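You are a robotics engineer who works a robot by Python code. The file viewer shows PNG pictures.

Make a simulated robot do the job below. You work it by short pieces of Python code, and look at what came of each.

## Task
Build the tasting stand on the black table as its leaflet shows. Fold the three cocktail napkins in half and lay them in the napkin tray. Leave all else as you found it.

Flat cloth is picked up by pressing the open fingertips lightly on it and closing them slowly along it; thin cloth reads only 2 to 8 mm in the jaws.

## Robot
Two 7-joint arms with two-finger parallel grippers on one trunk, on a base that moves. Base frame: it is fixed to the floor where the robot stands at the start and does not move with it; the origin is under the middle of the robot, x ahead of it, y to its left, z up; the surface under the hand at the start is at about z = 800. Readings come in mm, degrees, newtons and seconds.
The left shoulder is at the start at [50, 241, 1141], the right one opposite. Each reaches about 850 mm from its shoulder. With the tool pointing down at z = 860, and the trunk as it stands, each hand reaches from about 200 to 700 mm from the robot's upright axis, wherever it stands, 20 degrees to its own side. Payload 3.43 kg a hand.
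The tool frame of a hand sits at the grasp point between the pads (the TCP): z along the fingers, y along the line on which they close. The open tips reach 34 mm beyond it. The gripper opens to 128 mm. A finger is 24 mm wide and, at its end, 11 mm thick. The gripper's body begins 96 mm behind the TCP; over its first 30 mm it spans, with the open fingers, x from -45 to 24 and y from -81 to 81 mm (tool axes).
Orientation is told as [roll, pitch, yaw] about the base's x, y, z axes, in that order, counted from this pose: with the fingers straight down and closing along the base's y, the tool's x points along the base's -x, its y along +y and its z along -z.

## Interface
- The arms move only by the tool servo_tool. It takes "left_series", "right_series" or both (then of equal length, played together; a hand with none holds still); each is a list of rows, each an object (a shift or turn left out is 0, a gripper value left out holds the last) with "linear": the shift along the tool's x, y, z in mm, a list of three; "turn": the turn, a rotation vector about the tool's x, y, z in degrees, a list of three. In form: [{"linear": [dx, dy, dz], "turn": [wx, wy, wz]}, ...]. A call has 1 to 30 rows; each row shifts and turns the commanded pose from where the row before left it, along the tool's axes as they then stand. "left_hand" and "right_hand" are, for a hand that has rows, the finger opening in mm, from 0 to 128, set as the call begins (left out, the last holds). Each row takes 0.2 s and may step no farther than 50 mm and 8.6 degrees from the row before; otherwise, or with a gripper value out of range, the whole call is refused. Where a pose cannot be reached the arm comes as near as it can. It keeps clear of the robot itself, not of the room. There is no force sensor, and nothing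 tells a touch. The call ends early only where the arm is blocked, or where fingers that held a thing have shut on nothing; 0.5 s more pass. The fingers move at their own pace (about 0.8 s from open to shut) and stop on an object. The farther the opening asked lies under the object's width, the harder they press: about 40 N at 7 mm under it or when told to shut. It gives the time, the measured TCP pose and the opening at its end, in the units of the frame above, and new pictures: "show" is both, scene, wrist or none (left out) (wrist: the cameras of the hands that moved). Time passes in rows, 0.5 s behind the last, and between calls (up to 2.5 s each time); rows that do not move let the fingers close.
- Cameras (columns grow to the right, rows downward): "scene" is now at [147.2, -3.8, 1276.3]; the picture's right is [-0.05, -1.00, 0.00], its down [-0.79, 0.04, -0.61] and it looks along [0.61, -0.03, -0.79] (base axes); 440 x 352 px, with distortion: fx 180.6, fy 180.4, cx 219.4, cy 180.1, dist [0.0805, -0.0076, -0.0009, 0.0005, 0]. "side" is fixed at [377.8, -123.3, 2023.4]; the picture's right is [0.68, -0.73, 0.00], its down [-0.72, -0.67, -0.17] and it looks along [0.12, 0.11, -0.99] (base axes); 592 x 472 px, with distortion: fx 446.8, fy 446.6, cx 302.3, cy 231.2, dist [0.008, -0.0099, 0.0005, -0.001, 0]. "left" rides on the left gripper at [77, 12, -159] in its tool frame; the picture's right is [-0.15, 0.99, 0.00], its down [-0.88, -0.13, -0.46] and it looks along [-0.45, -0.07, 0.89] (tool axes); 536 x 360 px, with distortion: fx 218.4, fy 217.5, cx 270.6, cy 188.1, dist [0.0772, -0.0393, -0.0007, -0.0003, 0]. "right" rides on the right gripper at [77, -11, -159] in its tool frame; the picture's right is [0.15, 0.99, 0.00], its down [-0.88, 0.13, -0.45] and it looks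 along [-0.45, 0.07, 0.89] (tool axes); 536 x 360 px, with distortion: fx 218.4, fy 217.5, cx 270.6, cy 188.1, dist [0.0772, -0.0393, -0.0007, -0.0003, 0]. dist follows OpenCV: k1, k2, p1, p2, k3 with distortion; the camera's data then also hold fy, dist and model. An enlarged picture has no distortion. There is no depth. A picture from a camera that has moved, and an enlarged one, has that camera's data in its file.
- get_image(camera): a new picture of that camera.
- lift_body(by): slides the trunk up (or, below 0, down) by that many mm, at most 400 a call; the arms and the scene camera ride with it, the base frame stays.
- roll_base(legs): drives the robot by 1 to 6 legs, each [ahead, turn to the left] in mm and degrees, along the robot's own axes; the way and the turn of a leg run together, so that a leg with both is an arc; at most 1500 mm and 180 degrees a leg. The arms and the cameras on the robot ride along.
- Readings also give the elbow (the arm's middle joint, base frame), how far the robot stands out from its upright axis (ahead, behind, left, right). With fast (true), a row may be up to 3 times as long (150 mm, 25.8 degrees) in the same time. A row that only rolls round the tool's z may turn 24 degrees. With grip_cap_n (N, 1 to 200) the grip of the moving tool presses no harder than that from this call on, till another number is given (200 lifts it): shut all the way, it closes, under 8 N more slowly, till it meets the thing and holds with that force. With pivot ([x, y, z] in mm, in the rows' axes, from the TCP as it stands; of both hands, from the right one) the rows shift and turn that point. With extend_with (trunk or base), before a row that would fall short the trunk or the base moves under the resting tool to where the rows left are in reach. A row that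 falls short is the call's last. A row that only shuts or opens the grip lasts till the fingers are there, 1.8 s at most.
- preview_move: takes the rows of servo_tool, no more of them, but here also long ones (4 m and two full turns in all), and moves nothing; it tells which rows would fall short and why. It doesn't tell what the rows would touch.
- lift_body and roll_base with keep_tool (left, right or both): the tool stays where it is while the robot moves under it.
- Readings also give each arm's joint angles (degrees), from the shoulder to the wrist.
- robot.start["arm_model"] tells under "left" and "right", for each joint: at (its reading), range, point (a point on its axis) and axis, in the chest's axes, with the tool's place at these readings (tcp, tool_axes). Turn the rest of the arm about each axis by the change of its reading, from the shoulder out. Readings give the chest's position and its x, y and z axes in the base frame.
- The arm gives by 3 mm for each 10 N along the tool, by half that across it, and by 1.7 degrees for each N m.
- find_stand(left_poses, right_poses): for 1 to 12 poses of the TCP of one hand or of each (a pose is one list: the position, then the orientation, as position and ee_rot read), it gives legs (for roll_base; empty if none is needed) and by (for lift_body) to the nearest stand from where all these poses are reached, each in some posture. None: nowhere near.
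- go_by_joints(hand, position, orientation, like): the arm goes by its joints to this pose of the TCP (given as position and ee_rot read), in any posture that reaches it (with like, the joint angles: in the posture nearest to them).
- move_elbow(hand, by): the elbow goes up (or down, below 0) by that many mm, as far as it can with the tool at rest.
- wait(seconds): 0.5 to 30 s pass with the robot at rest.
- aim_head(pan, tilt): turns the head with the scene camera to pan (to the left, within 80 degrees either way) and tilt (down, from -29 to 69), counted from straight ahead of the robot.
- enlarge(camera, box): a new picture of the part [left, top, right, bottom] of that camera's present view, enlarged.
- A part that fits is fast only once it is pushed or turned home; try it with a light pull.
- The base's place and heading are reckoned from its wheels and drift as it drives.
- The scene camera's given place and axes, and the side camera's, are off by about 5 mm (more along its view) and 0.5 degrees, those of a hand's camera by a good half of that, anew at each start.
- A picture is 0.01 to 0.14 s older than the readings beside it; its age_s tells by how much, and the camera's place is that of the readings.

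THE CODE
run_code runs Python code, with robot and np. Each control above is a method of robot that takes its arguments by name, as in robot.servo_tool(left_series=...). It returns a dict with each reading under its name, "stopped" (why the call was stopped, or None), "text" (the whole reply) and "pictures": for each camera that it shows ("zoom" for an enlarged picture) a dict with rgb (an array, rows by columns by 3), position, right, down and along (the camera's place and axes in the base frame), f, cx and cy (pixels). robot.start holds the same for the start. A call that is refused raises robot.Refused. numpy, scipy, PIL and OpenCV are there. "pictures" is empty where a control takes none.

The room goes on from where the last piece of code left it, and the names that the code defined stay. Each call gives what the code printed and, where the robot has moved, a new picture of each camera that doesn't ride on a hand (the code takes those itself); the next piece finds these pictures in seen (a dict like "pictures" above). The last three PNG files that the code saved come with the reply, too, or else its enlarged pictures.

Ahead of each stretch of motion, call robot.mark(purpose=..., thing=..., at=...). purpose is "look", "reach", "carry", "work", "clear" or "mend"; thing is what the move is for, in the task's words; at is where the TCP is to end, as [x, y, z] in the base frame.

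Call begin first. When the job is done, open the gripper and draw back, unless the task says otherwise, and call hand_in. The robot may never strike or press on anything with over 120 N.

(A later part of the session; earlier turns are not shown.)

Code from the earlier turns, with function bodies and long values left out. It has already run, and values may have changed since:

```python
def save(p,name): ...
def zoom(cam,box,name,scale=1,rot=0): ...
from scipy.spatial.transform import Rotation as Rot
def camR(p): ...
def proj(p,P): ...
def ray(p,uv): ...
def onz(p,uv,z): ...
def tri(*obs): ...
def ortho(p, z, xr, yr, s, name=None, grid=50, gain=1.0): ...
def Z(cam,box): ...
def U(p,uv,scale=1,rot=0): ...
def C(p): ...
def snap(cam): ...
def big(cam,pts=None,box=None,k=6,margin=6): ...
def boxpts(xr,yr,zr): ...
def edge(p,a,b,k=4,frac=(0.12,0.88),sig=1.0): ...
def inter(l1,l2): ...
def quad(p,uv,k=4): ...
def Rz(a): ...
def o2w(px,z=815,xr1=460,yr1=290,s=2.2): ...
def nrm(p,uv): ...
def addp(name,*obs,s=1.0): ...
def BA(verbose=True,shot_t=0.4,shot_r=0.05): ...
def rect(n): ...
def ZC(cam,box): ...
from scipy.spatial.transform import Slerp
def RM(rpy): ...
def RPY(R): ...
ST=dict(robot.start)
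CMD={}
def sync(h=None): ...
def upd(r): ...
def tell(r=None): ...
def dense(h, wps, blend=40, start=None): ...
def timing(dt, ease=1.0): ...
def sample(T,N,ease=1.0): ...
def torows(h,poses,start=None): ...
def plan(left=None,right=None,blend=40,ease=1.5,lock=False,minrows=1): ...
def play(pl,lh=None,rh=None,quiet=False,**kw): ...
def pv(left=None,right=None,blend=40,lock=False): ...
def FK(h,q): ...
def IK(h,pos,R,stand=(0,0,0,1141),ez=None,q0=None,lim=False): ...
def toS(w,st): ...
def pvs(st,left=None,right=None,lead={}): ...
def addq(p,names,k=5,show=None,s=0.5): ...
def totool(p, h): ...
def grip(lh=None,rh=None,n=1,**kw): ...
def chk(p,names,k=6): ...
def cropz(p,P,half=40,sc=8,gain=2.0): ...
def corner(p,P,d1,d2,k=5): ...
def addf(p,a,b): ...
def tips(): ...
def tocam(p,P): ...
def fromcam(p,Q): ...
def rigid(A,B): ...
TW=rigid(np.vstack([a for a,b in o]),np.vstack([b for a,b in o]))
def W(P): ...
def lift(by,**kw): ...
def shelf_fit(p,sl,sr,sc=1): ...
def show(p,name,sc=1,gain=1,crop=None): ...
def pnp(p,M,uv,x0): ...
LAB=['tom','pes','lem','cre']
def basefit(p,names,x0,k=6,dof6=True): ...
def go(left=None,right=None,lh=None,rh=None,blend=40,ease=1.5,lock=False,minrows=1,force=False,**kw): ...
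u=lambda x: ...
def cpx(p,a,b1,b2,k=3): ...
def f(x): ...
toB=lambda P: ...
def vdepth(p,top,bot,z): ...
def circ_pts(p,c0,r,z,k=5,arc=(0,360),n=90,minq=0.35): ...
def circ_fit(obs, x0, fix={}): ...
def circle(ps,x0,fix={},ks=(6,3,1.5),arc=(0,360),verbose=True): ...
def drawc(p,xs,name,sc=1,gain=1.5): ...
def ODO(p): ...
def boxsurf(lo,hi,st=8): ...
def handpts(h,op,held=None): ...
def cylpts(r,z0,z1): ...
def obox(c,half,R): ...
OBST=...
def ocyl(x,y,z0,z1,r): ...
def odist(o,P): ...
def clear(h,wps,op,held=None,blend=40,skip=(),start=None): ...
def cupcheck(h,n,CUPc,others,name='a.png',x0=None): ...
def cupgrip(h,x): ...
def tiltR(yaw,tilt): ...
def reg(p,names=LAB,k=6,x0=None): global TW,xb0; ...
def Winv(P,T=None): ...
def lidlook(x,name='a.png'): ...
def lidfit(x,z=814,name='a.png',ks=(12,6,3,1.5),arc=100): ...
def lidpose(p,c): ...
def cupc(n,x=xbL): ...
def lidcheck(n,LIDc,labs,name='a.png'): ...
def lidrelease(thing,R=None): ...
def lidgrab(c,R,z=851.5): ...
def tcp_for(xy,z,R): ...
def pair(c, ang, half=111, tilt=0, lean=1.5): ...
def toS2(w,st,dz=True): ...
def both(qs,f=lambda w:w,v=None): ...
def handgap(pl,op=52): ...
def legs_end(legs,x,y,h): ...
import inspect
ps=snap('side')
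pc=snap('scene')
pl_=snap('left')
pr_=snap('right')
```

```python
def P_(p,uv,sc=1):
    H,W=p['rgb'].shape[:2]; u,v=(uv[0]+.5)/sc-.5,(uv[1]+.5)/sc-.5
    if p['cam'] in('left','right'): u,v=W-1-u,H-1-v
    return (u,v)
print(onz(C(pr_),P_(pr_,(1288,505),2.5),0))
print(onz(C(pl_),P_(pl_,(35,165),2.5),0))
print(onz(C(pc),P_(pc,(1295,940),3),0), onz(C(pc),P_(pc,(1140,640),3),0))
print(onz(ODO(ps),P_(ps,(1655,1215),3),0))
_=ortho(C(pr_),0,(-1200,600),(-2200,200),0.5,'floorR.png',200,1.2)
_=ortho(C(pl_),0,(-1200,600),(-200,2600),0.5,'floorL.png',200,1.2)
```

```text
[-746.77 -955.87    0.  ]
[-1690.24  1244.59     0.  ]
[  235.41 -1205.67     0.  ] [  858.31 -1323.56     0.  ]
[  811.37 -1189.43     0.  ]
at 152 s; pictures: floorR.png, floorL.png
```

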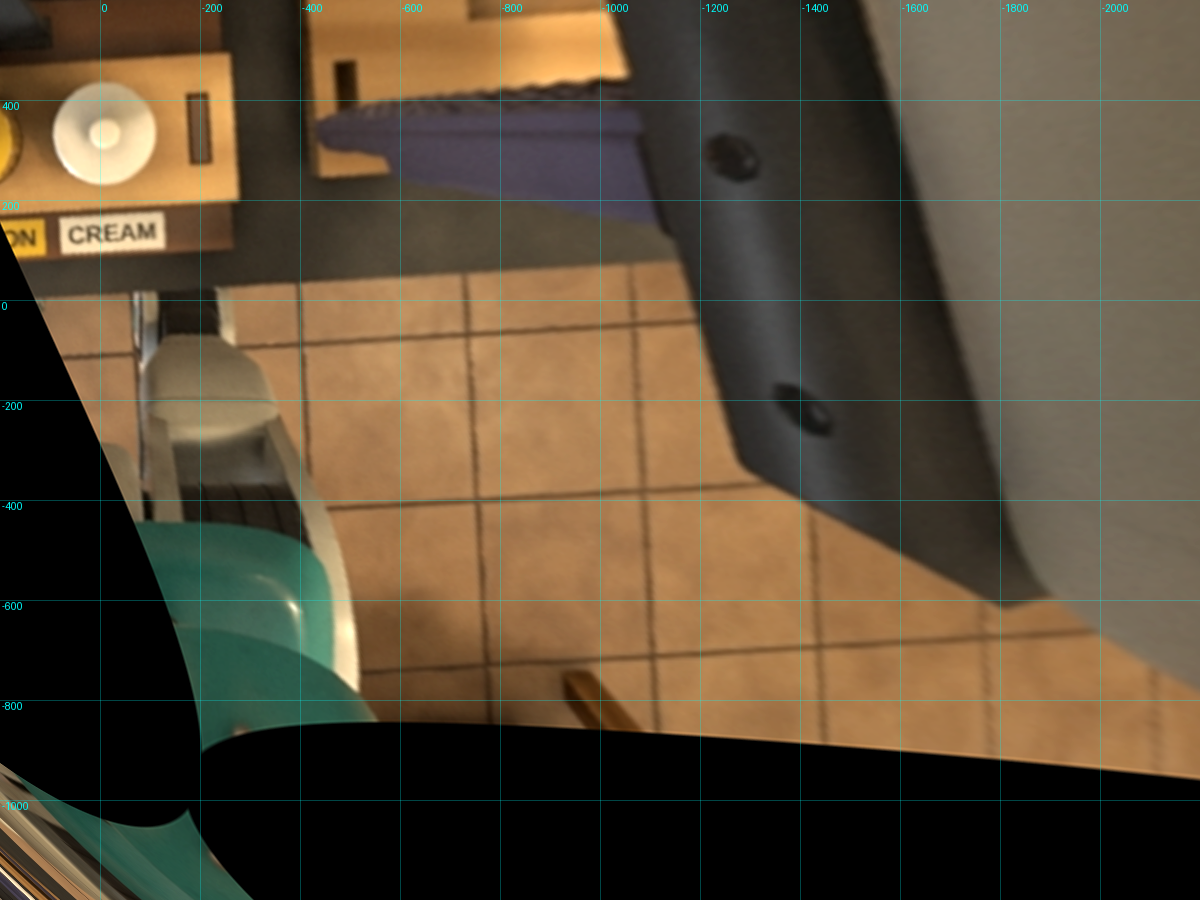

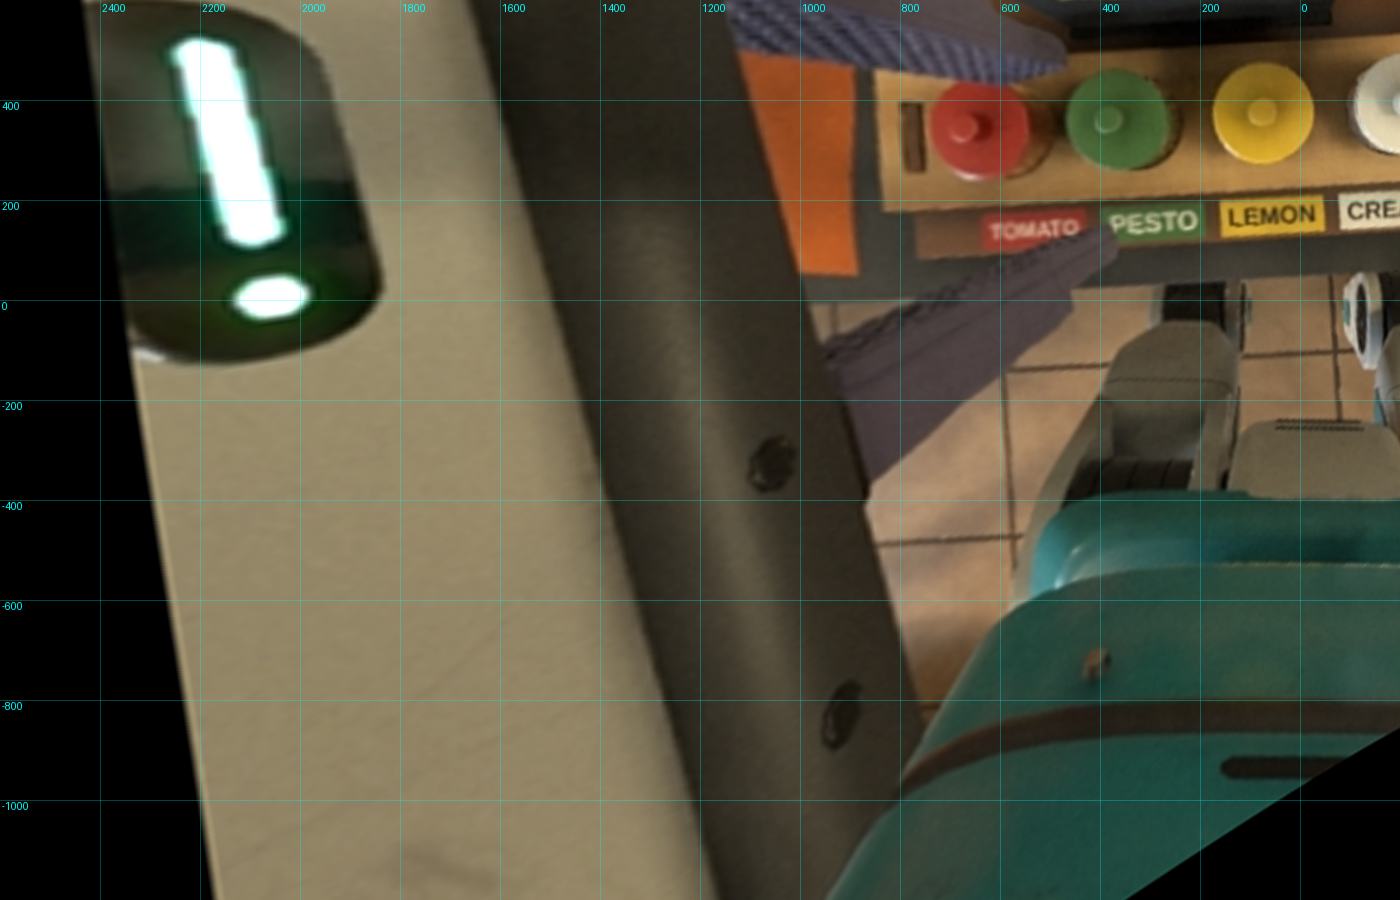

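```python
print(OBST.keys()); print({k:v for k,v in list(OBST.items())[:12]})
Lz=big('left',box=[300,20,536,220],k=4); show(Lz,'Lz.png',1.5,1.3)
Rz_=big('right',box=[0,0,220,120],k=4); show(Rz_,'Rz.png',1.5,1.2)
Sz=big('side',box=[150,270,300,430],k=6); show(Sz,'Sz.png',1.5,1.3)
```

```text
dict_keys(['leaflet', 'wall', 'holder', 'base', 'shelf', 'sign', 'tray', 'table', 'ycup', 'rcup', 'wcup', 'gcup'])
{'leaflet': ('b', array([ 551.42, -159.92,  933.3 ]), array([  3.  , 210.  , 152.24]), array([[ 0.87, -0.06,  0.5 ],
       [ 0.05,  1.  ,  0.03],
       [-0.5 ,  0.  ,  0.87]])), 'wall': ('b', array([ 909., -190., 1000.]), array([ 100., 3000., 1000.]), array([[ 1.  , -0.06,  0.  ],
       [ 0.06,  1.  ,  0.  ],
       [ 0.  ,  0.  ,  1.  ]])), 'holder': ('b', array([ 396., -336.,  810.]), array([ 60., 184.,  10.]), array([[ 1.  , -0.07,  0.  ],
       [ 0.07,  1.  ,  0.  ],
       [ 0.  ,  0.  ,  1.  ]])), 'base': ('b', array([347.76,  84.12, 810.49]), array([ 80., 185.,   9.]), array([[ 1.  , -0.06,  0.  ],
       [ 0.06,  1.  ,  0.  ],
       [ 0.  ,  0.  ,  1.  ]])), 'shelf': ('b', array([342.76,  83.82, 833.49]), array([ 42., 185.,  14.]), array([[ 1.  , -0.06,  0.  ],
       [ 0.06,  1.  ,  0.  ],
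       [ 0.  ,  0.  ,  1.  ]])), 'sign': ('b', array([407.65,  87.69, 888.49]), array([ 3., 80., 69.]), array([[ 1.  , -0.06,  0.  ],
       [ 0.06,  1.  ,  0.  ],
       [ 0.  ,  0.  ,  1.  ]])), 'tray': ('b', array([647., 238., 820.]), array([ 88., 148.,  20.]), array([[ 0.99, -0.15,  0.  ],
       [ 0.15,  0.99,  0.  ],
       [ 0.  ,  0.  ,  1.  ]])), 'table': ('b', array([515., 225., 780.]), array([285., 730.,  21.]), array([[ 1.  , -0.06,  0.  ],
       [ 0.06,  1.  ,  0.  ],
       [ 0.  ,  0.  ,  1.  ]])), 'ycup': ('c', array([343.94,  47.44]), 819, 900, 26), 'rcup': ('c', array([335.66, 194.53]), 819, 900, 26), 'wcup': ('c', array([349.79, -26.36]), 819, 900, 26), 'gcup': ('c', array([340.2 , 121.44]), 819, 900, 26)}
at 152 s; pictures: Lz.png, Rz.png, Sz.png
```

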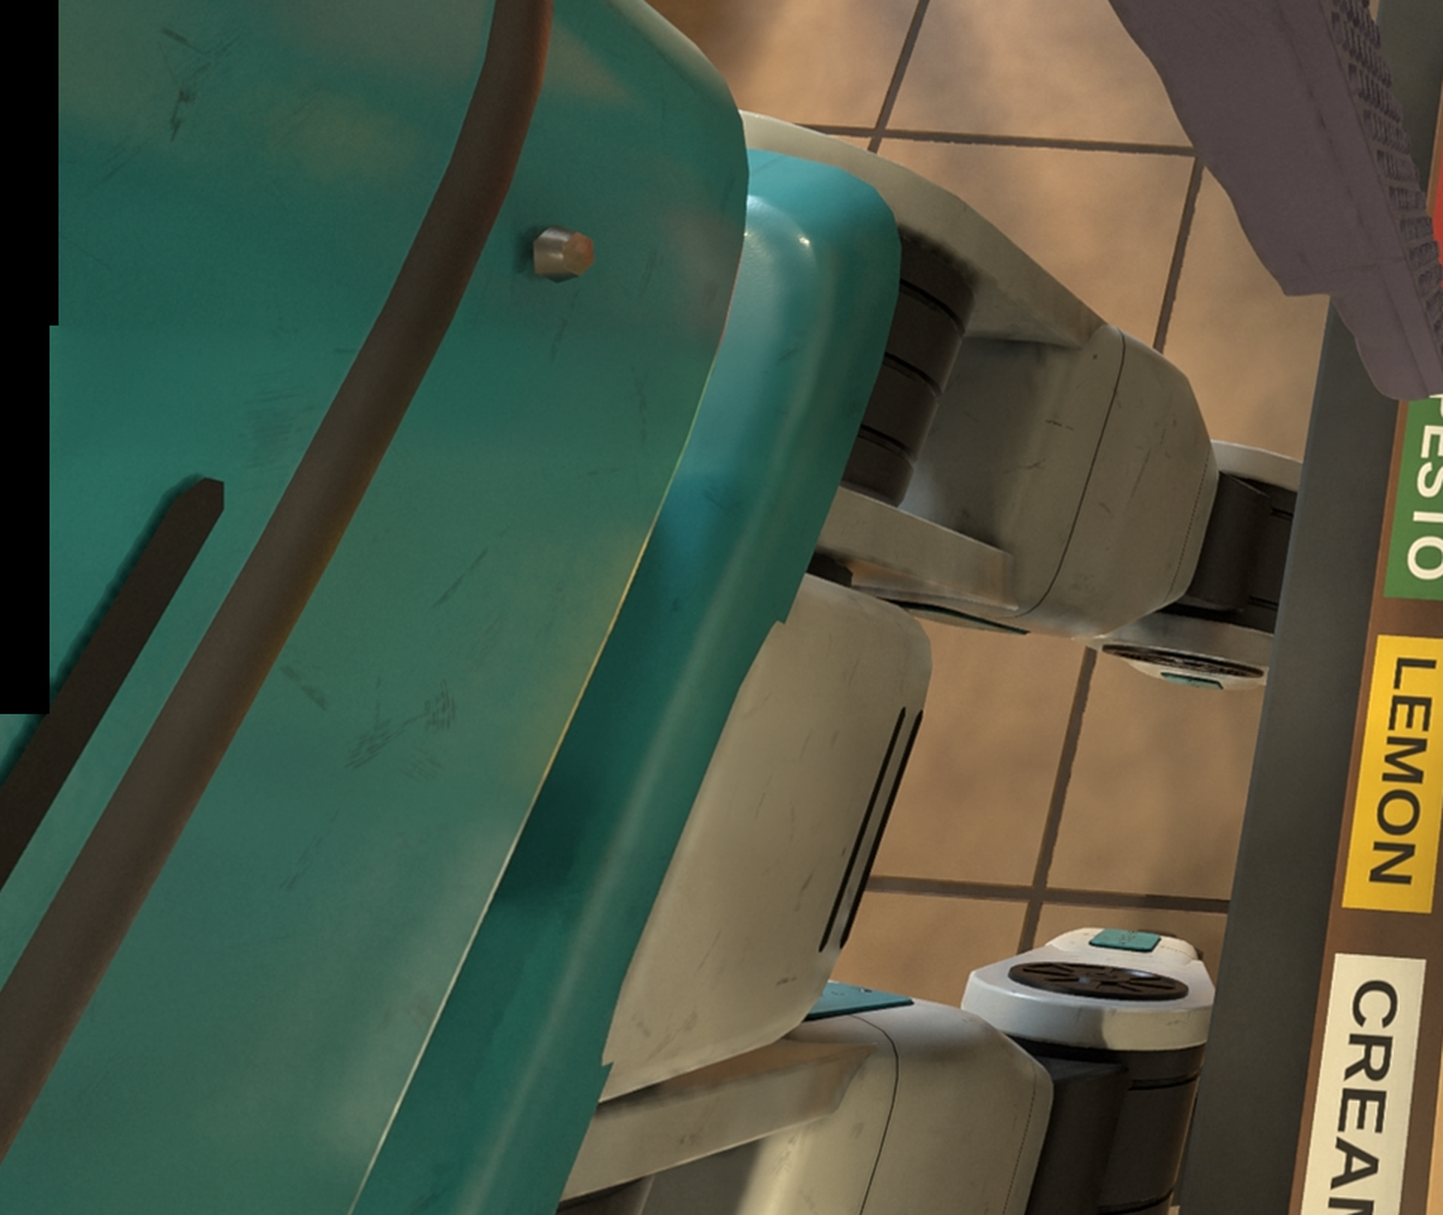

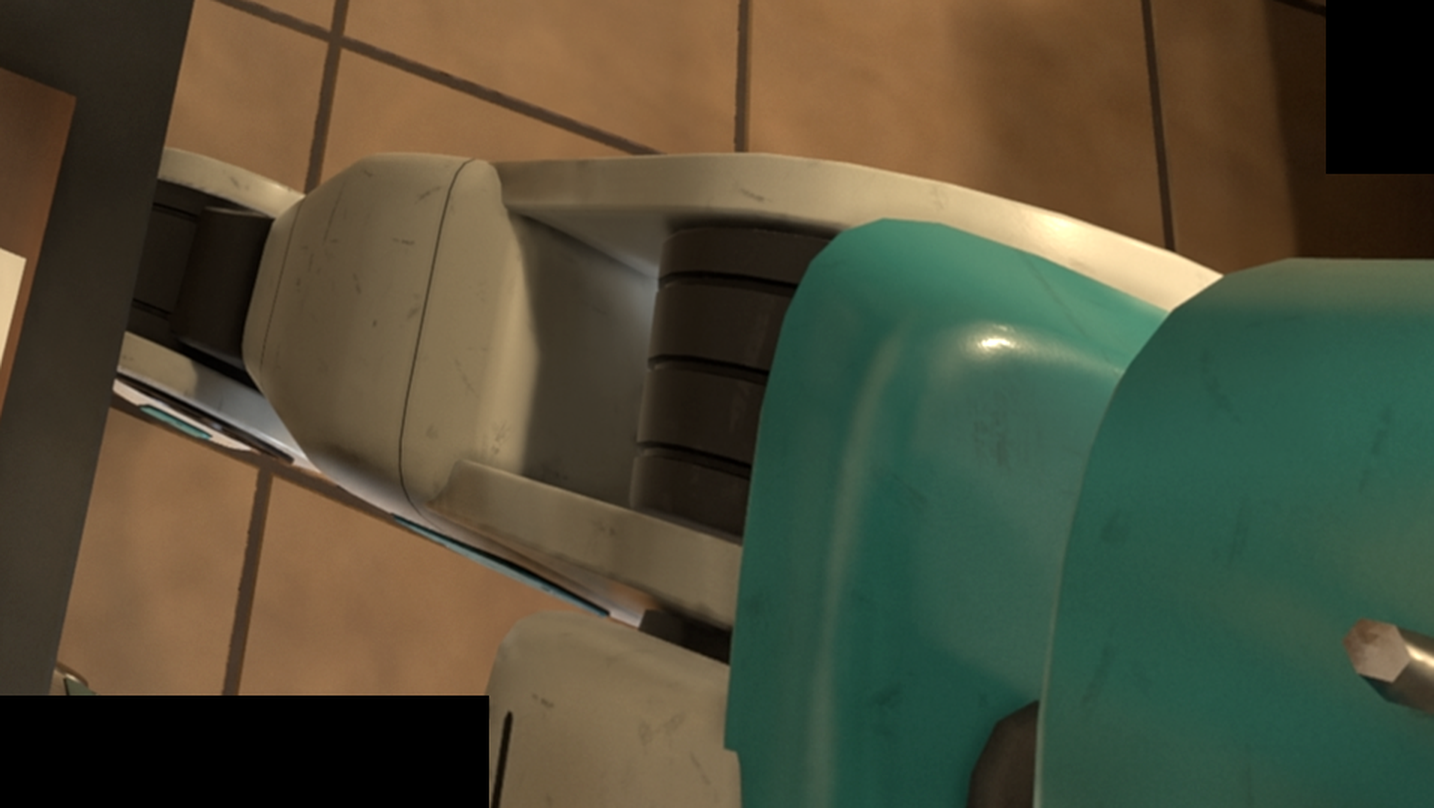

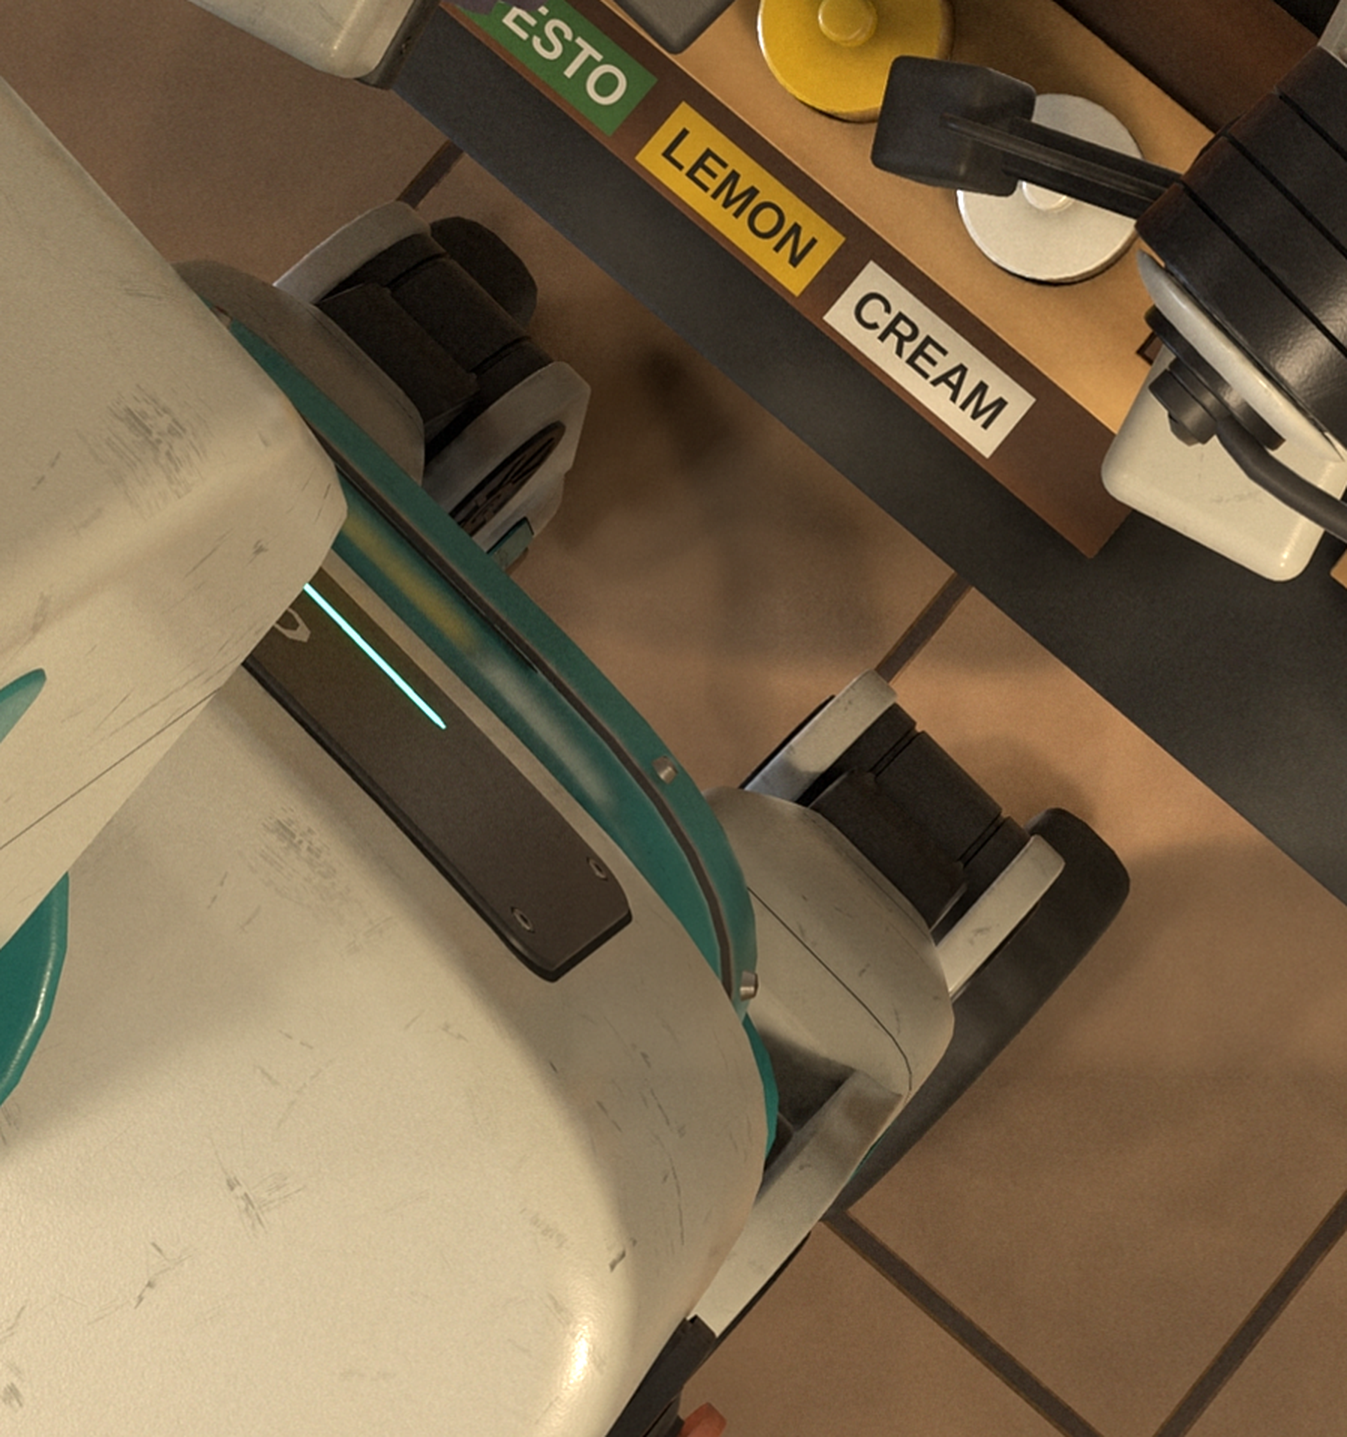

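```python
def T3(*o): return tri(*o)
cL,cR,cS=C(Lz),C(Rz_),ODO(Sz)
ch=np.array(ST['chest position']); ax=np.array(ST['chest axes'])
def rel(X): return (ax@(np.array(X)-[ch[0],ch[1],0])).round(0)
for n,o in {
 'inner plate end':[(cR,P_(Rz_,(460,460),1.5)),(cL,P_(Lz,(835,1110),1.5))],
 'outer plate end in':[(cR,P_(Rz_,(505,205),1.5)),(cS,P_(Sz,(857,1073),1.5))],
 'outer plate end out':[(cR,P_(Rz_,(497,163),1.5)),(cS,P_(Sz,(897,1095),1.5))],
 'badge':[(cR,P_(Rz_,(392,516),1.5)),(cL,P_(Lz,(912,998),1.5))],
 'pelvis vent':[(cR,P_(Rz_,(510,713),1.5)),(cL,P_(Lz,(843,945),1.5))],
 'teal notch':[(cR,P_(Rz_,(727,748),1.5)),(cL,P_(Lz,(611,1066),1.5))],
 'stud':[(cR,P_(Rz_,(1372,650),1.5)),(cS,P_(Sz,(750,985),1.5))],
 'knee':[(cR,P_(Rz_,(205,208),1.5)),(cS,P_(Sz,(955,865),1.5))],
 }.items():
    X,e=tri(*o); print(n,rel(X),e)
# silhouette rays of the right thigh / hip at several heights
for n,uv in {'thigh front':(245,340),'thigh corner':(300,205),'thigh corner2':(370,160),'plate out':(750,155),'teal corner':(820,255),'teal front':(760,420)}.items():
    print(n,[tuple(rel(onz(cR,P_(Rz_,uv,1.5),z))) for z in(600,700,800,900)])
for n,uv in {'thigh corner':(953,1020),'plate':(860,1165),'plate2':(760,1280),'teal':(778,1110)}.items():
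    print('side',n,[tuple(rel(onz(cS,P_(Sz,uv,1.5),z))) for z in(600,700,800,900)])
```

```text
inner plate end [ 43. -88. 666.] [0.3, 0.3]
outer plate end in [  50. -170.  680.] [0.2, 0.2]
outer plate end out [  53. -184.  676.] [0.4, 0.4]
badge [ 26. -66. 594.] [0.2, 0.2]
pelvis vent [ 76. -29. 770.] [2.4, 2.4]
teal notch [ 78. -45. 852.] [0.1, 0.1]
stud [ 103. -107.  985.] [21.6, 21.6]
knee [  93. -152.  514.] [1.6, 1.6]
thigh front [(np.float64(94.0), np.float64(-99.0), np.float64(600.0)), (np.float64(129.0), np.float64(-89.0), np.float64(700.0)), (np.float64(165.0), np.float64(-79.0), np.float64(800.0)), (np.float64(201.0), np.float64(-70.0), np.float64(900.0))]
thigh corner [(np.float64(86.0), np.float64(-156.0), np.float64(600.0)), (np.float64(123.0), np.float64(-136.0), np.float64(700.0)), (np.float64(160.0), np.float64(-117.0), np.float64(800.0)), (np.float64(197.0), np.float64(-97.0), np.float64(900.0))]
thigh corner2 [(np.float64(63.0), np.float64(-184.0), np.float64(600.0)), (np.float64(104.0), np.float64(-160.0), np.float64(700.0)), (np.float64(145.0), np.float64(-136.0), np.float64(800.0)), (np.float64(186.0), np.float64(-111.0), np.float64(900.0))]
plate out [(np.float64(-79.0), np.float64(-252.0), np.float64(600.0)), (np.float64(-14.0), np.float64(-216.0), np.float64(700.0)), (np.float64(51.0), np.float64(-180.0), np.float64(800.0)), (np.float64(116.0), np.float64(-144.0), np.float64(900.0))]
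teal corner [(np.float64(-109.0), np.float64(-225.0), np.float64(600.0)), (np.float64(-39.0), np.float64(-194.0), np.float64(700.0)), (np.float64(32.0), np.float64(-162.0), np.float64(800.0)), (np.float64(102.0), np.float64(-131.0), np.float64(900.0))]
teal front [(np.float64(-92.0), np.float64(-155.0), np.float64(600.0)), (np.float64(-25.0), np.float64(-136.0), np.float64(700.0)), (np.float64(43.0), np.float64(-116.0), np.float64(800.0)), (np.float64(110.0), np.float64(-97.0), np.float64(900.0))]
side thigh corner [(np.float64(68.0), np.float64(-184.0), np.float64(600.0)), (np.float64(86.0), np.float64(-181.0), np.float64(700.0)), (np.float64(104.0), np.float64(-177.0), np.float64(800.0)), (np.float64(122.0), np.float64(-173.0), np.float64(900.0))]
side plate [(np.float64(13.0), np.float64(-194.0), np.float64(600.0)), (np.float64(35.0), np.float64(-190.0), np.float64(700.0)), (np.float64(57.0), np.float64(-186.0), np.float64(800.0)), (np.float64(79.0), np.float64(-181.0), np.float64(900.0))]
side plate2 [(np.float64(-36.0), np.float64(-196.0), np.float64(600.0)), (np.float64(-11.0), np.float64(-191.0), np.float64(700.0)), (np.float64(15.0), np.float64(-187.0), np.float64(800.0)), (np.float64(40.0), np.float64(-182.0), np.float64(900.0))]
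side teal [(np.float64(7.0), np.float64(-162.0), np.float64(600.0)), (np.float64(29.0), np.float64(-160.0), np.float64(700.0)), (np.float64(51.0), np.float64(-158.0), np.float64(800.0)), (np.float64(74.0), np.float64(-155.0), np.float64(900.0))]
at 152 s; pictures: none, as the robot has not moved
```

```python
def chk(st,qs,n=3):
    args={}
    for h in('left','right'):
        w=[toS2(q[h],st) for q in qs]; ps=[]; p0,Ra=CMD[h]
        for p,R in w:
            sl=Slerp([0,1],Rot.from_matrix([Ra,R]))
            for t in np.arange(1,n+1)/n: ps.append((p0+(p-p0)*t,sl(t).as_matrix()))
            p0,Ra=p,R
        args[h+'_series']=torows(h,ps)
    t=robot.preview_move(**args)['text']
    return 'ok' if t.count('every row is in reach')>=1 and 'short' not in t else t[:330].replace('\n',' | ')
def cyc(c,a):
    return [pair([c[0],c[1],900],a),pair([c[0],c[1],803],a),pair([c[0],c[1],960],a)]
def trayq(t=38):
    return [pair([540,330,965],6,tilt=20),pair([700,241,960],8.2,tilt=t),pair([720,244,915],8.2,tilt=t),pair([625,231,824],8.2,tilt=t-10)]
for st in [(55,500,0,1150),(55,520,-4,1150),(55,520,-7,1150),(55,545,-8,1150),(55,545,-12,1150),(50,560,-14,1150)]:
    print(st)
    print('  orange+tray',chk(st,cyc((358,444),4)+trayq()))
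    print('  white',chk(st,[pair([400,600,950],0)]+cyc((341,742),0)))
for st in [(55,520,20,1150),(55,520,20,1110),(55,545,15,1150),(55,545,20,1150),(55,545,15,1110),(50,560,14,1150),(50,560,14,1110)]:
    print(st,'  teal',chk(st,[pair([480,700,950],3),pair([613,779,880],3),pair([613,779,803],3),pair([600,775,900],3,tilt=8),pair([560,760,960],3,tilt=15)]))
```

```text
(55, 500, 0, 1150)
  orange+tray left hand would fall short: row 15, 16, 17, 18, 19, 20, 21 (row 15: the arm would meet the robot's body; short by 28.0 mm and 3.0 degrees; no clear posture reaches the last pose from here; it does with the tool turned by [-11.0, 9.0, -5.0] degrees about the base axes; with extend_with the robot looks for a place from which the r
  white ok
(55, 520, -4, 1150)
  orange+tray left hand would fall short: row 15, 16, 17, 18, 19, 20, 21 (row 15: the arm would meet the robot's body; short by 19.0 mm and 2.0 degrees; no clear posture reaches the last pose from here; it does with the tool turned by [-11.0, 9.0, -5.0] degrees about the base axes; with extend_with the robot looks for a place from which the r
  white ok
(55, 520, -7, 1150)
  orange+tray ok
  white ok
(55, 545, -8, 1150)
  orange+tray left hand would fall short: row 15, 16, 17, 18, 19, 20, 21 (row 15: the arm would meet the robot's body; short by 28.0 mm and 3.0 degrees; no clear posture reaches the last pose from here; it does with the tool turned by [-13.0, -4.0, -7.0] degrees about the base axes; with extend_with the robot looks for a place from which the 
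  white left hand would fall short: row 6, 7, 8, 10, 11 (row 6: joint 4 at its end (1 is at the shoulder); short by 36.0 mm and 0.0 degrees; another posture of the arm reaches the last pose; with extend_with the robot looks for a place from which the rows are in reach)
(55, 545, -12, 1150)
  orange+tray ok
  white left hand would fall short: row 5, 6, 7, 8, 9, 10, 11, 12 (row 5: joint 4 at its end (1 is at the shoulder); short by 35.0 mm and 0.0 degrees; the last pose is in reach with the trunk moved by -50.0 mm; with extend_with the robot looks for a place from which the rows are in reach)
(50, 560, -14, 1150)
  orange+tray ok
  white left hand would fall short: row 5, 6, 7, 8, 9, 10, 11, 12 (row 5: joint 4 at its end (1 is at the shoulder); short by 42.0 mm and 0.0 degrees; the last pose is in reach with the trunk moved by -50.0 mm; with extend_with the robot looks for a place from which the rows are in reach)
(55, 520, 20, 1150)   teal ok
(55, 520, 20, 1110)   teal ok
(55, 545, 15, 1150)   teal ok
(55, 545, 20, 1150)   teal ok
(55, 545, 15, 1110)   teal ok
(50, 560, 14, 1150)   teal ok
(50, 560, 14, 1110)   teal ok
at 152 s; pictures: scene, side
```

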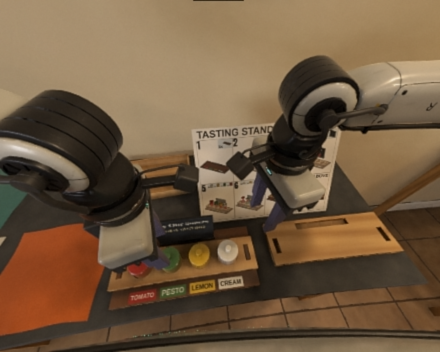

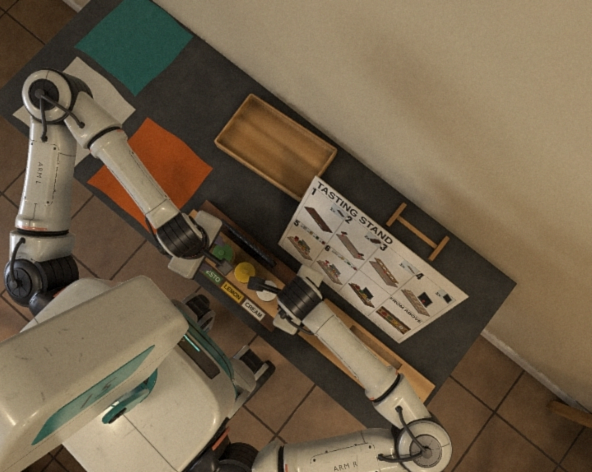

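```python
def s(x): return 'ok' if x=='ok' else x[:1]+':'+x.split('(row')[1].split(':')[1][:24]+x.split('short by')[1][:6]
for y in(470,490,510,530):
    for h in(-3,-6,-9,-12):
        st=(55,y,h,1150)
        print(st,'| tray',s(chk(st,cyc((358,444),4)+trayq())),'| white',s(chk(st,[pair([400,600,950],0)]+cyc((341,742),0))))
for y in(470,490,510):
    for h in(15,20,25):
        for z in(1150,):
            st=(55,y,h,z); print(st,'teal',s(chk(st,[pair([480,700,950],3),pair([613,779,880],3),pair([613,779,803],3),pair([600,775,900],3,tilt=8),pair([560,760,960],3,tilt=15)])))
```

```text
(55, 470, -3, 1150) | tray ok | white r: the arm would meet the  3.0 m
(55, 470, -6, 1150) | tray ok | white r: the arm would meet the  20.0 
(55, 470, -9, 1150) | tray ok | white r: the arm would meet the  38.0 
(55, 470, -12, 1150) | tray ok | white r: the arm would meet the  56.0 
(55, 490, -3, 1150) | tray ok | white ok
(55, 490, -6, 1150) | tray ok | white ok
(55, 490, -9, 1150) | tray ok | white r: the arm would meet the  17.0 
(55, 490, -12, 1150) | tray ok | white r: the arm would meet the  34.0 
(55, 510, -3, 1150) | tray l: the arm would meet the  29.0  | white ok
(55, 510, -6, 1150) | tray ok | white ok
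(55, 510, -9, 1150) | tray ok | white ok
(55, 510, -12, 1150) | tray ok | white l: joint 4 at its end (1 i 54.0 
(55, 530, -3, 1150) | tray l: the arm would meet the  39.0  | white ok
(55, 530, -6, 1150) | tray l: the arm would meet the  29.0  | white ok
(55, 530, -9, 1150) | tray ok | white l: joint 4 at its end (1 i 33.0 
(55, 530, -12, 1150) | tray ok | white l: joint 4 at its end (1 i 28.0 
(55, 470, 15, 1150) teal r: the arm would meet the  6.0 m
(55, 470, 20, 1150) teal l: the arm is stretched; s 6.0 m
(55, 470, 25, 1150) teal l: joint 4 at its end (1 i 30.0 
(55, 490, 15, 1150) teal ok
(55, 490, 20, 1150) teal l: the arm is stretched; s 17.0 
(55, 490, 25, 1150) teal l: the arm is stretched; s 23.0 
(55, 510, 15, 1150) teal ok
(55, 510, 20, 1150) teal ok
(55, 510, 25, 1150) teal l: the arm is stretched; s 18.0
at 152 s; pictures: scene, side
```

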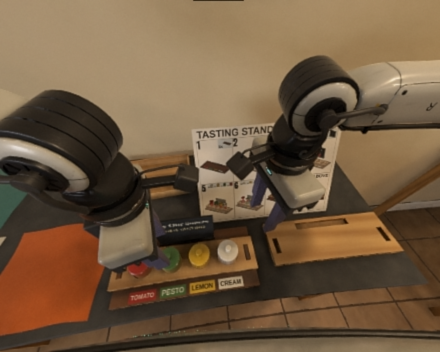

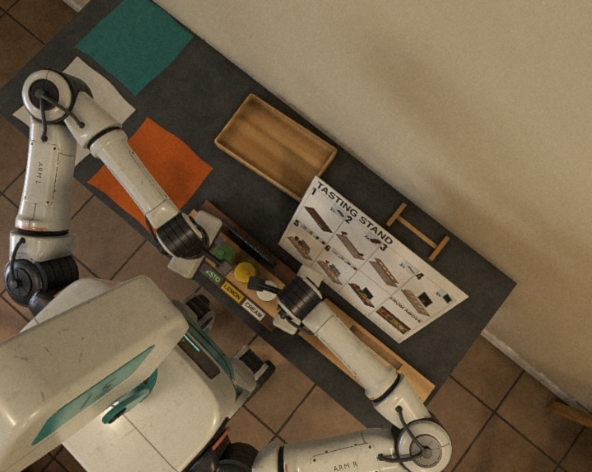

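```python
robot.mark(purpose='reach',thing='orange cocktail napkin',at=[350,555,836])
r=upd(robot.roll_base(legs=[[-175,90]])); sync(); tell()
print(r['stopped'],ST['robot x, y, heading'],ST['chest position'],ST['time'])
show(dict(r['pictures']['scene'],cam='scene'),'scene.png',3,1.2)
```

```text
t 157.0 stopped None chest [-57.7, -95.6, 1228.5] base [-55.5, -95.3, 90.2]
  left [-163.6, 176.5, 1025.2] [0.0, 1.5, -163.7] open 51.6 err [0. 0. 0.] elb [-462.0, 199.0, 1324.0] q [112.1, 35.0, -102.8, 137.4, -78.1, 75.8, 25.1]
  right [51.2, 239.2, 1024.9] [-0.1, 1.3, 16.4] open 51.9 err [0. 0. 0.] elb [355.0, 213.0, 1258.0] q [96.5, 37.7, -90.0, 125.7, -83.0, 89.0, -18.0]
None [-55.5, -95.3, 90.2] [-57.7, -95.6, 1228.5] 157.0
at 157 s; pictures: scene, side, scene.png
```

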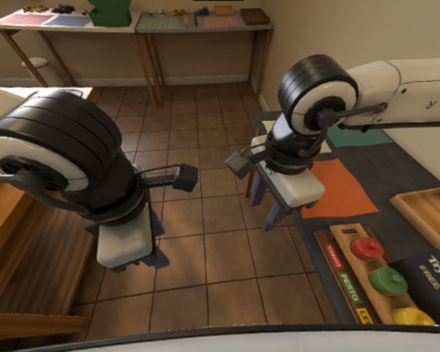

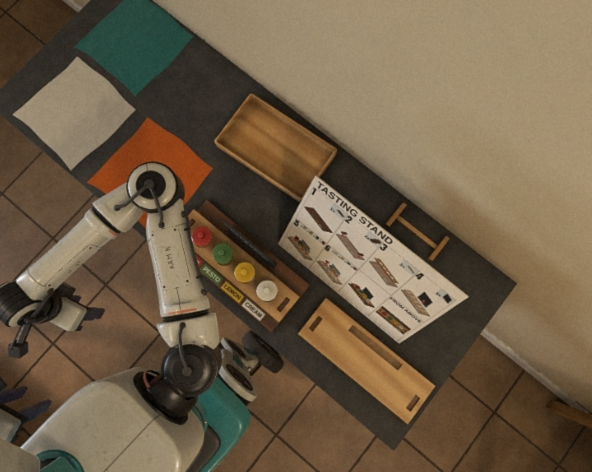

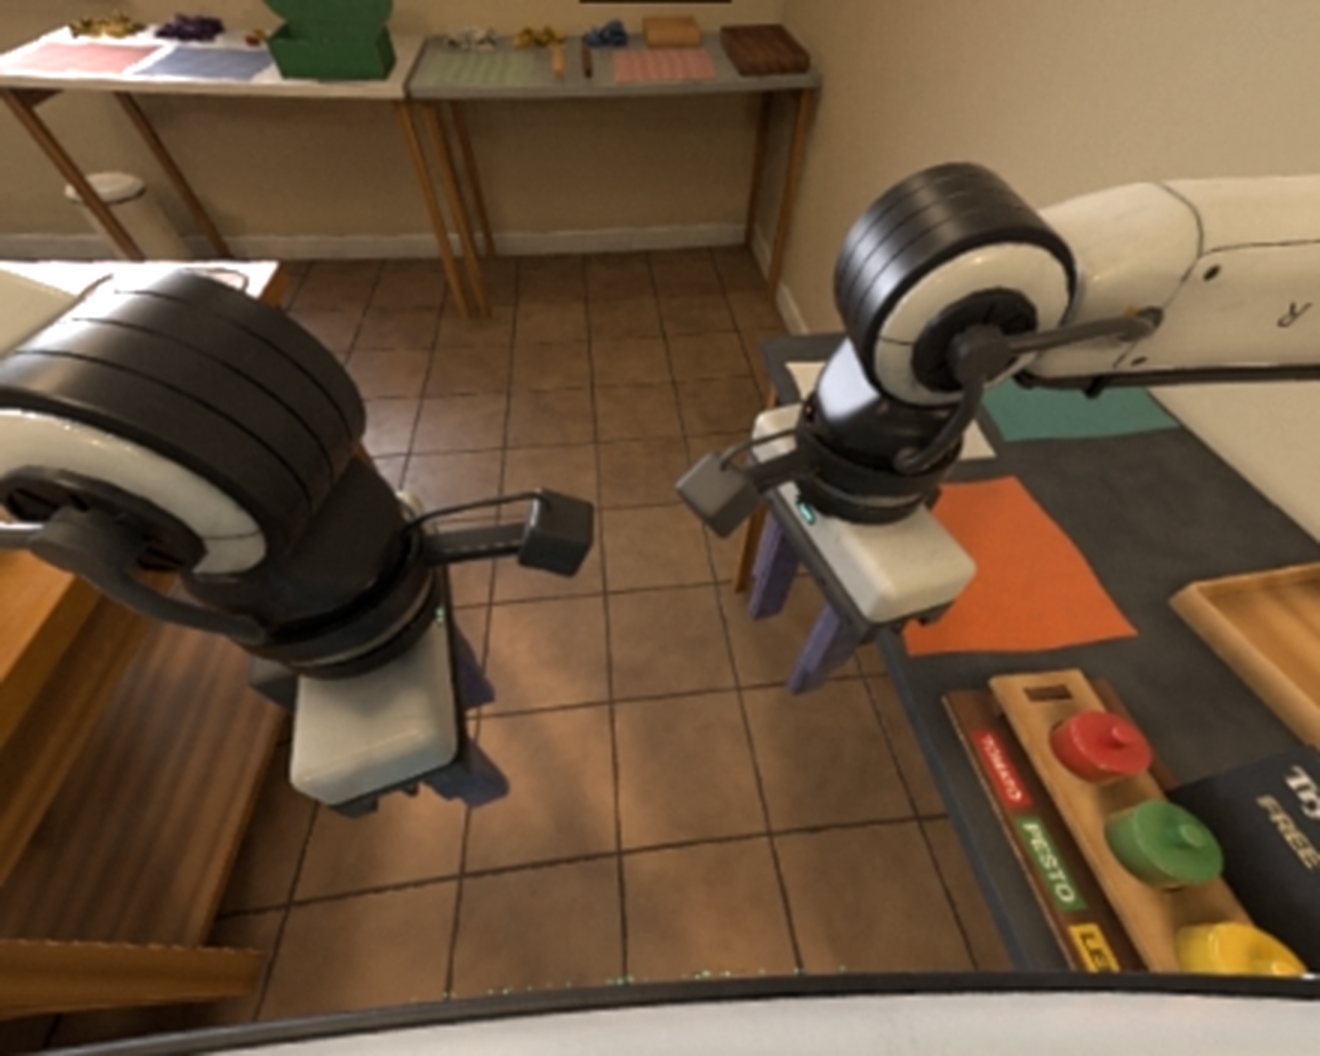

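```python
pc=dict(r['pictures']['scene'],cam='scene')
print('bench foot',onz(C(pc),P_(pc,(262,975),3),0))
for z in(750,800,900): print('bench top corner',onz(C(pc),P_(pc,(277,263),3),z), onz(C(pc),P_(pc,(70,585),3),z))
print('orange FR',onz(C(pc),P_(pc,(908,655),3),803),'BR',onz(C(pc),P_(pc,(1137,635),3),803),'BL',onz(C(pc),P_(pc,(1015,478),3),803))
print('white FL',onz(C(pc),P_(pc,(786,363),3),803),'teal FR',onz(C(pc),P_(pc,(1005,440),3),803),'BR',onz(C(pc),P_(pc,(1180,426),3),803))
print(TW,LAB)
x,y,h=ST['robot x, y, heading']
legs_end([[501,0],[170,-96.7]],x,y,h)
```

```text
bench foot [-797.04  124.65    0.  ]
bench top corner [-845.27 1368.74  750.  ] [-779.34  501.2   750.  ]
bench top corner [-780.62 1261.48  800.  ] [-720.07  464.67  800.  ]
bench top corner [-651.34 1046.96  900.  ] [-601.54  391.63  900.  ]
orange FR [236.9  321.16 803.  ] BR [489.37 338.05 803.  ] BL [471.24 584.57 803.  ]
white FL [208.63 882.45 803.  ] teal FR [491.33 662.96 803.  ] BR [742.57 674.5  803.  ]
(np.float64(-0.0005667366694854584), array([-0.97, -0.54,  0.  ])) ['tom', 'pes', 'lem', 'cre']
   -57 406 90.2
   55 506 -6.5
at 157 s; pictures: none, as the robot has not moved
```

```python
Bs=big('scene',box=[290,150,440,330],k=5); show(Bs,'Bs.png',1,1.3)
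_=ortho(C(Bs),803,(180,780),(0,900),1.6,'o1.png',50,1.3)
ps=snap('side'); _=ortho(ODO(ps),803,(180,780),(0,900),1.6,'o2.png',50,1.3)
```

```text
at 157 s; pictures: Bs.png, o1.png, o2.png
```

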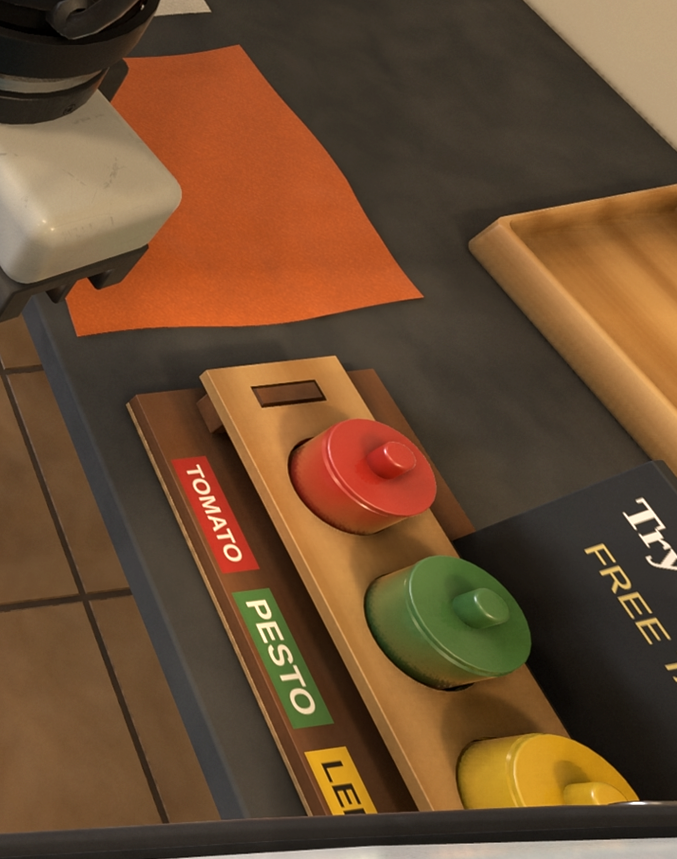

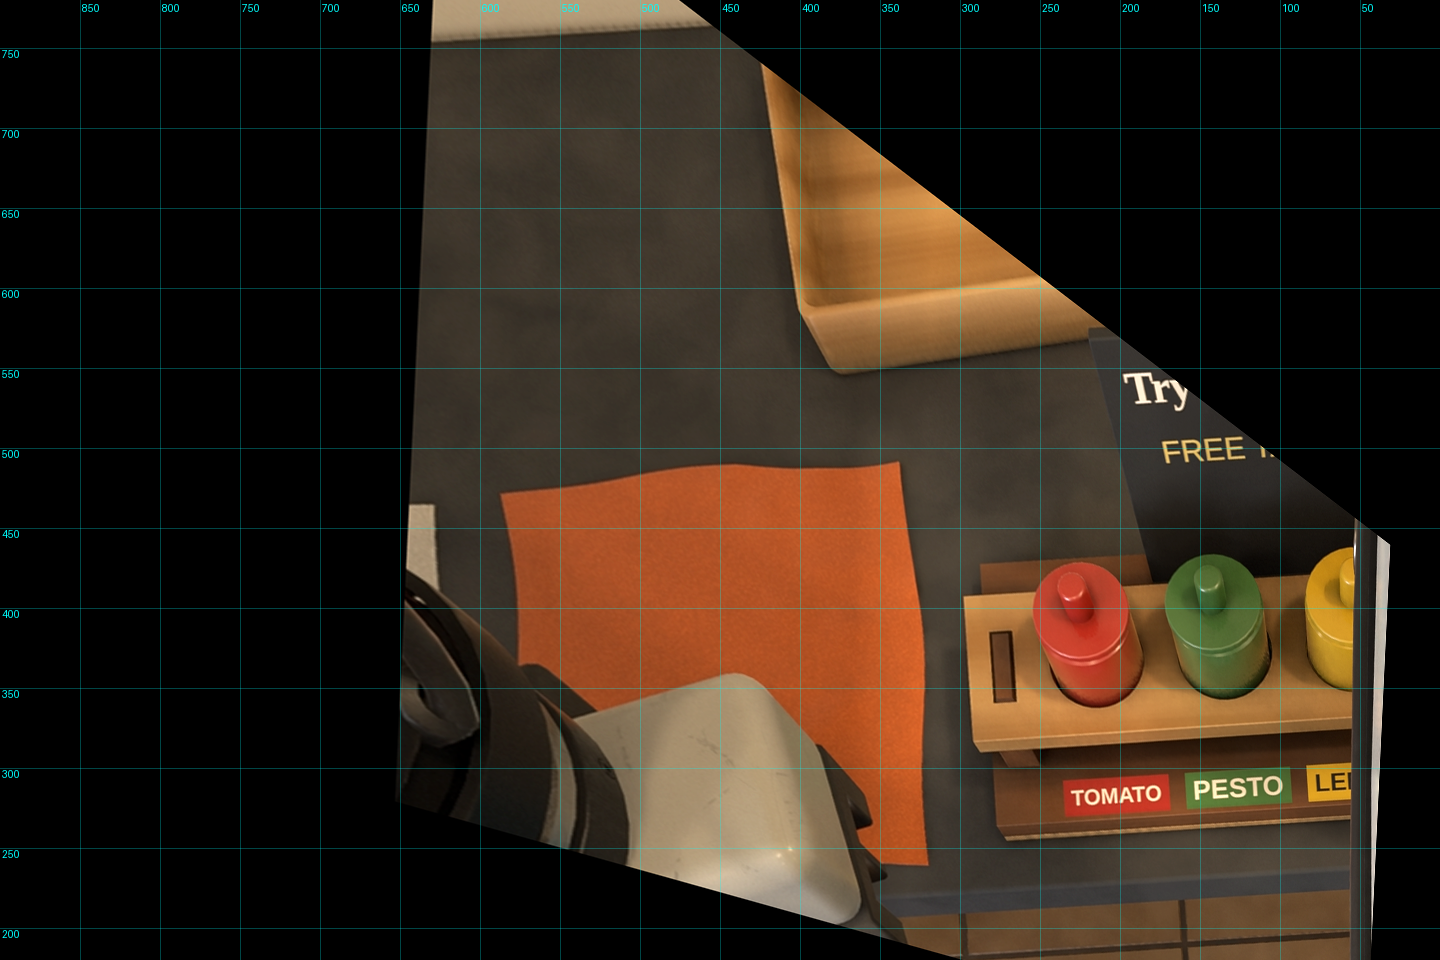

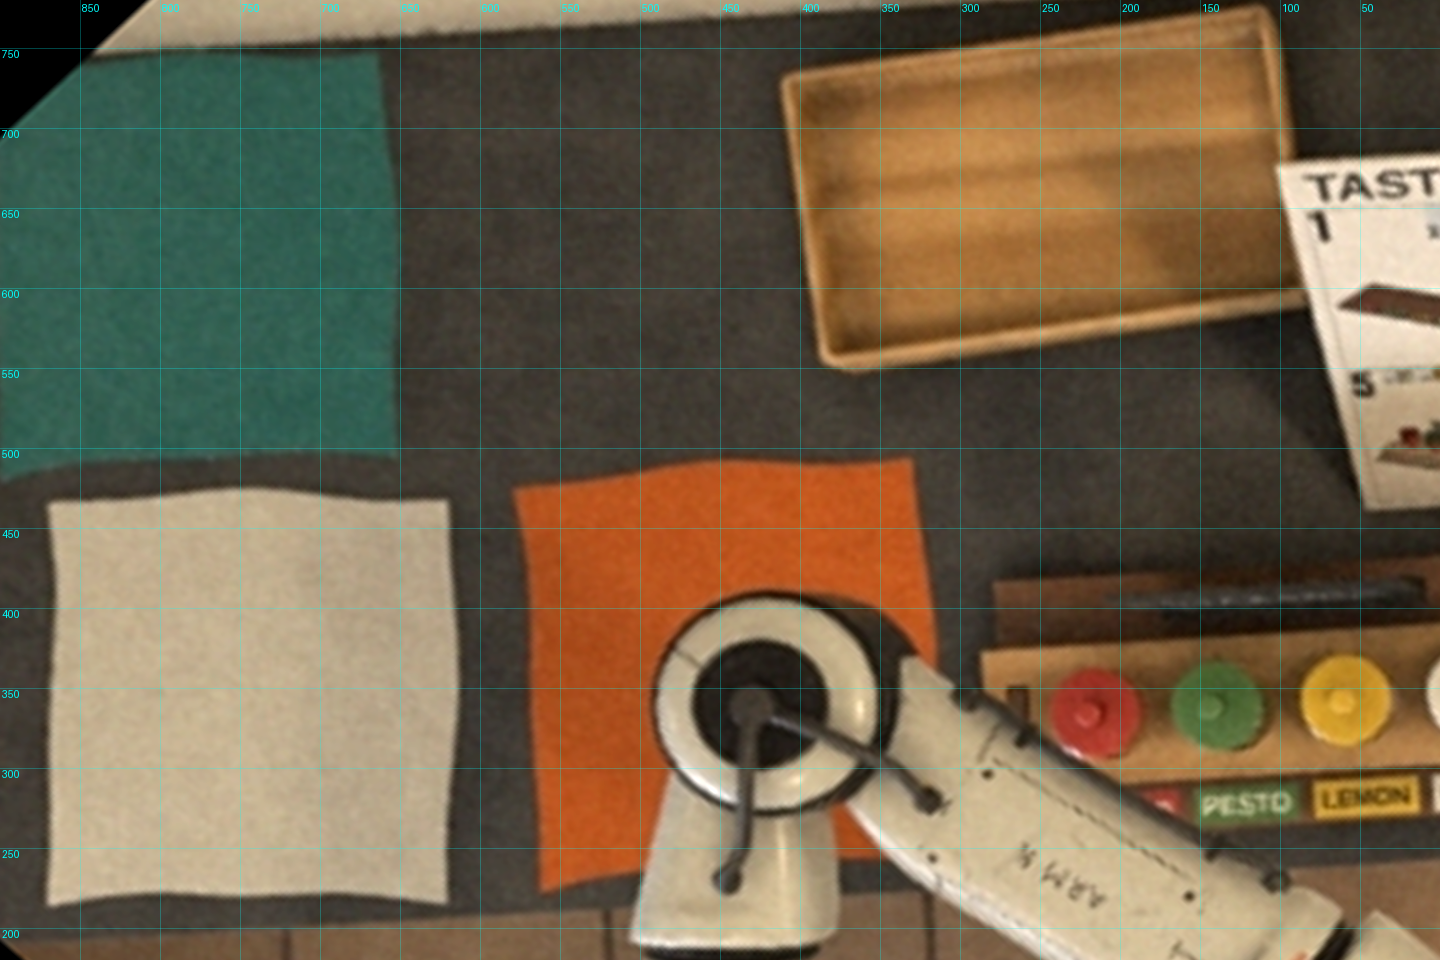

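```python
legs=[[508,0],[168,-96.7]]; legs_end(legs,*ST['robot x, y, heading'])
r=upd(robot.roll_base(legs=legs)); sync(); tell(); print(r['stopped'])
pc=dict(r['pictures']['scene'],cam='scene'); show(pc,'scene.png',3,1.2)
```

```text
-57 413 90.2
   54 512 -6.5
t 164.2 stopped None chest [49.2, 490.7, 1228.5] base [50.3, 487.8, -8.1]
  left [334.3, 555.6, 1025.3] [0.0, 1.5, 97.9] open 51.6 err [0. 0. 0.] elb [401.0, 848.0, 1324.0] q [112.0, 35.0, -102.8, 137.3, -78.1, 75.8, 25.0]
  right [364.5, 333.5, 1024.9] [-0.1, 1.3, -82.0] open 51.9 err [0. 0. 0.] elb [293.0, 36.0, 1257.0] q [96.5, 37.8, -90.0, 125.7, -83.0, 89.0, -18.1]
None
at 164 s; pictures: scene, side, scene.png
```

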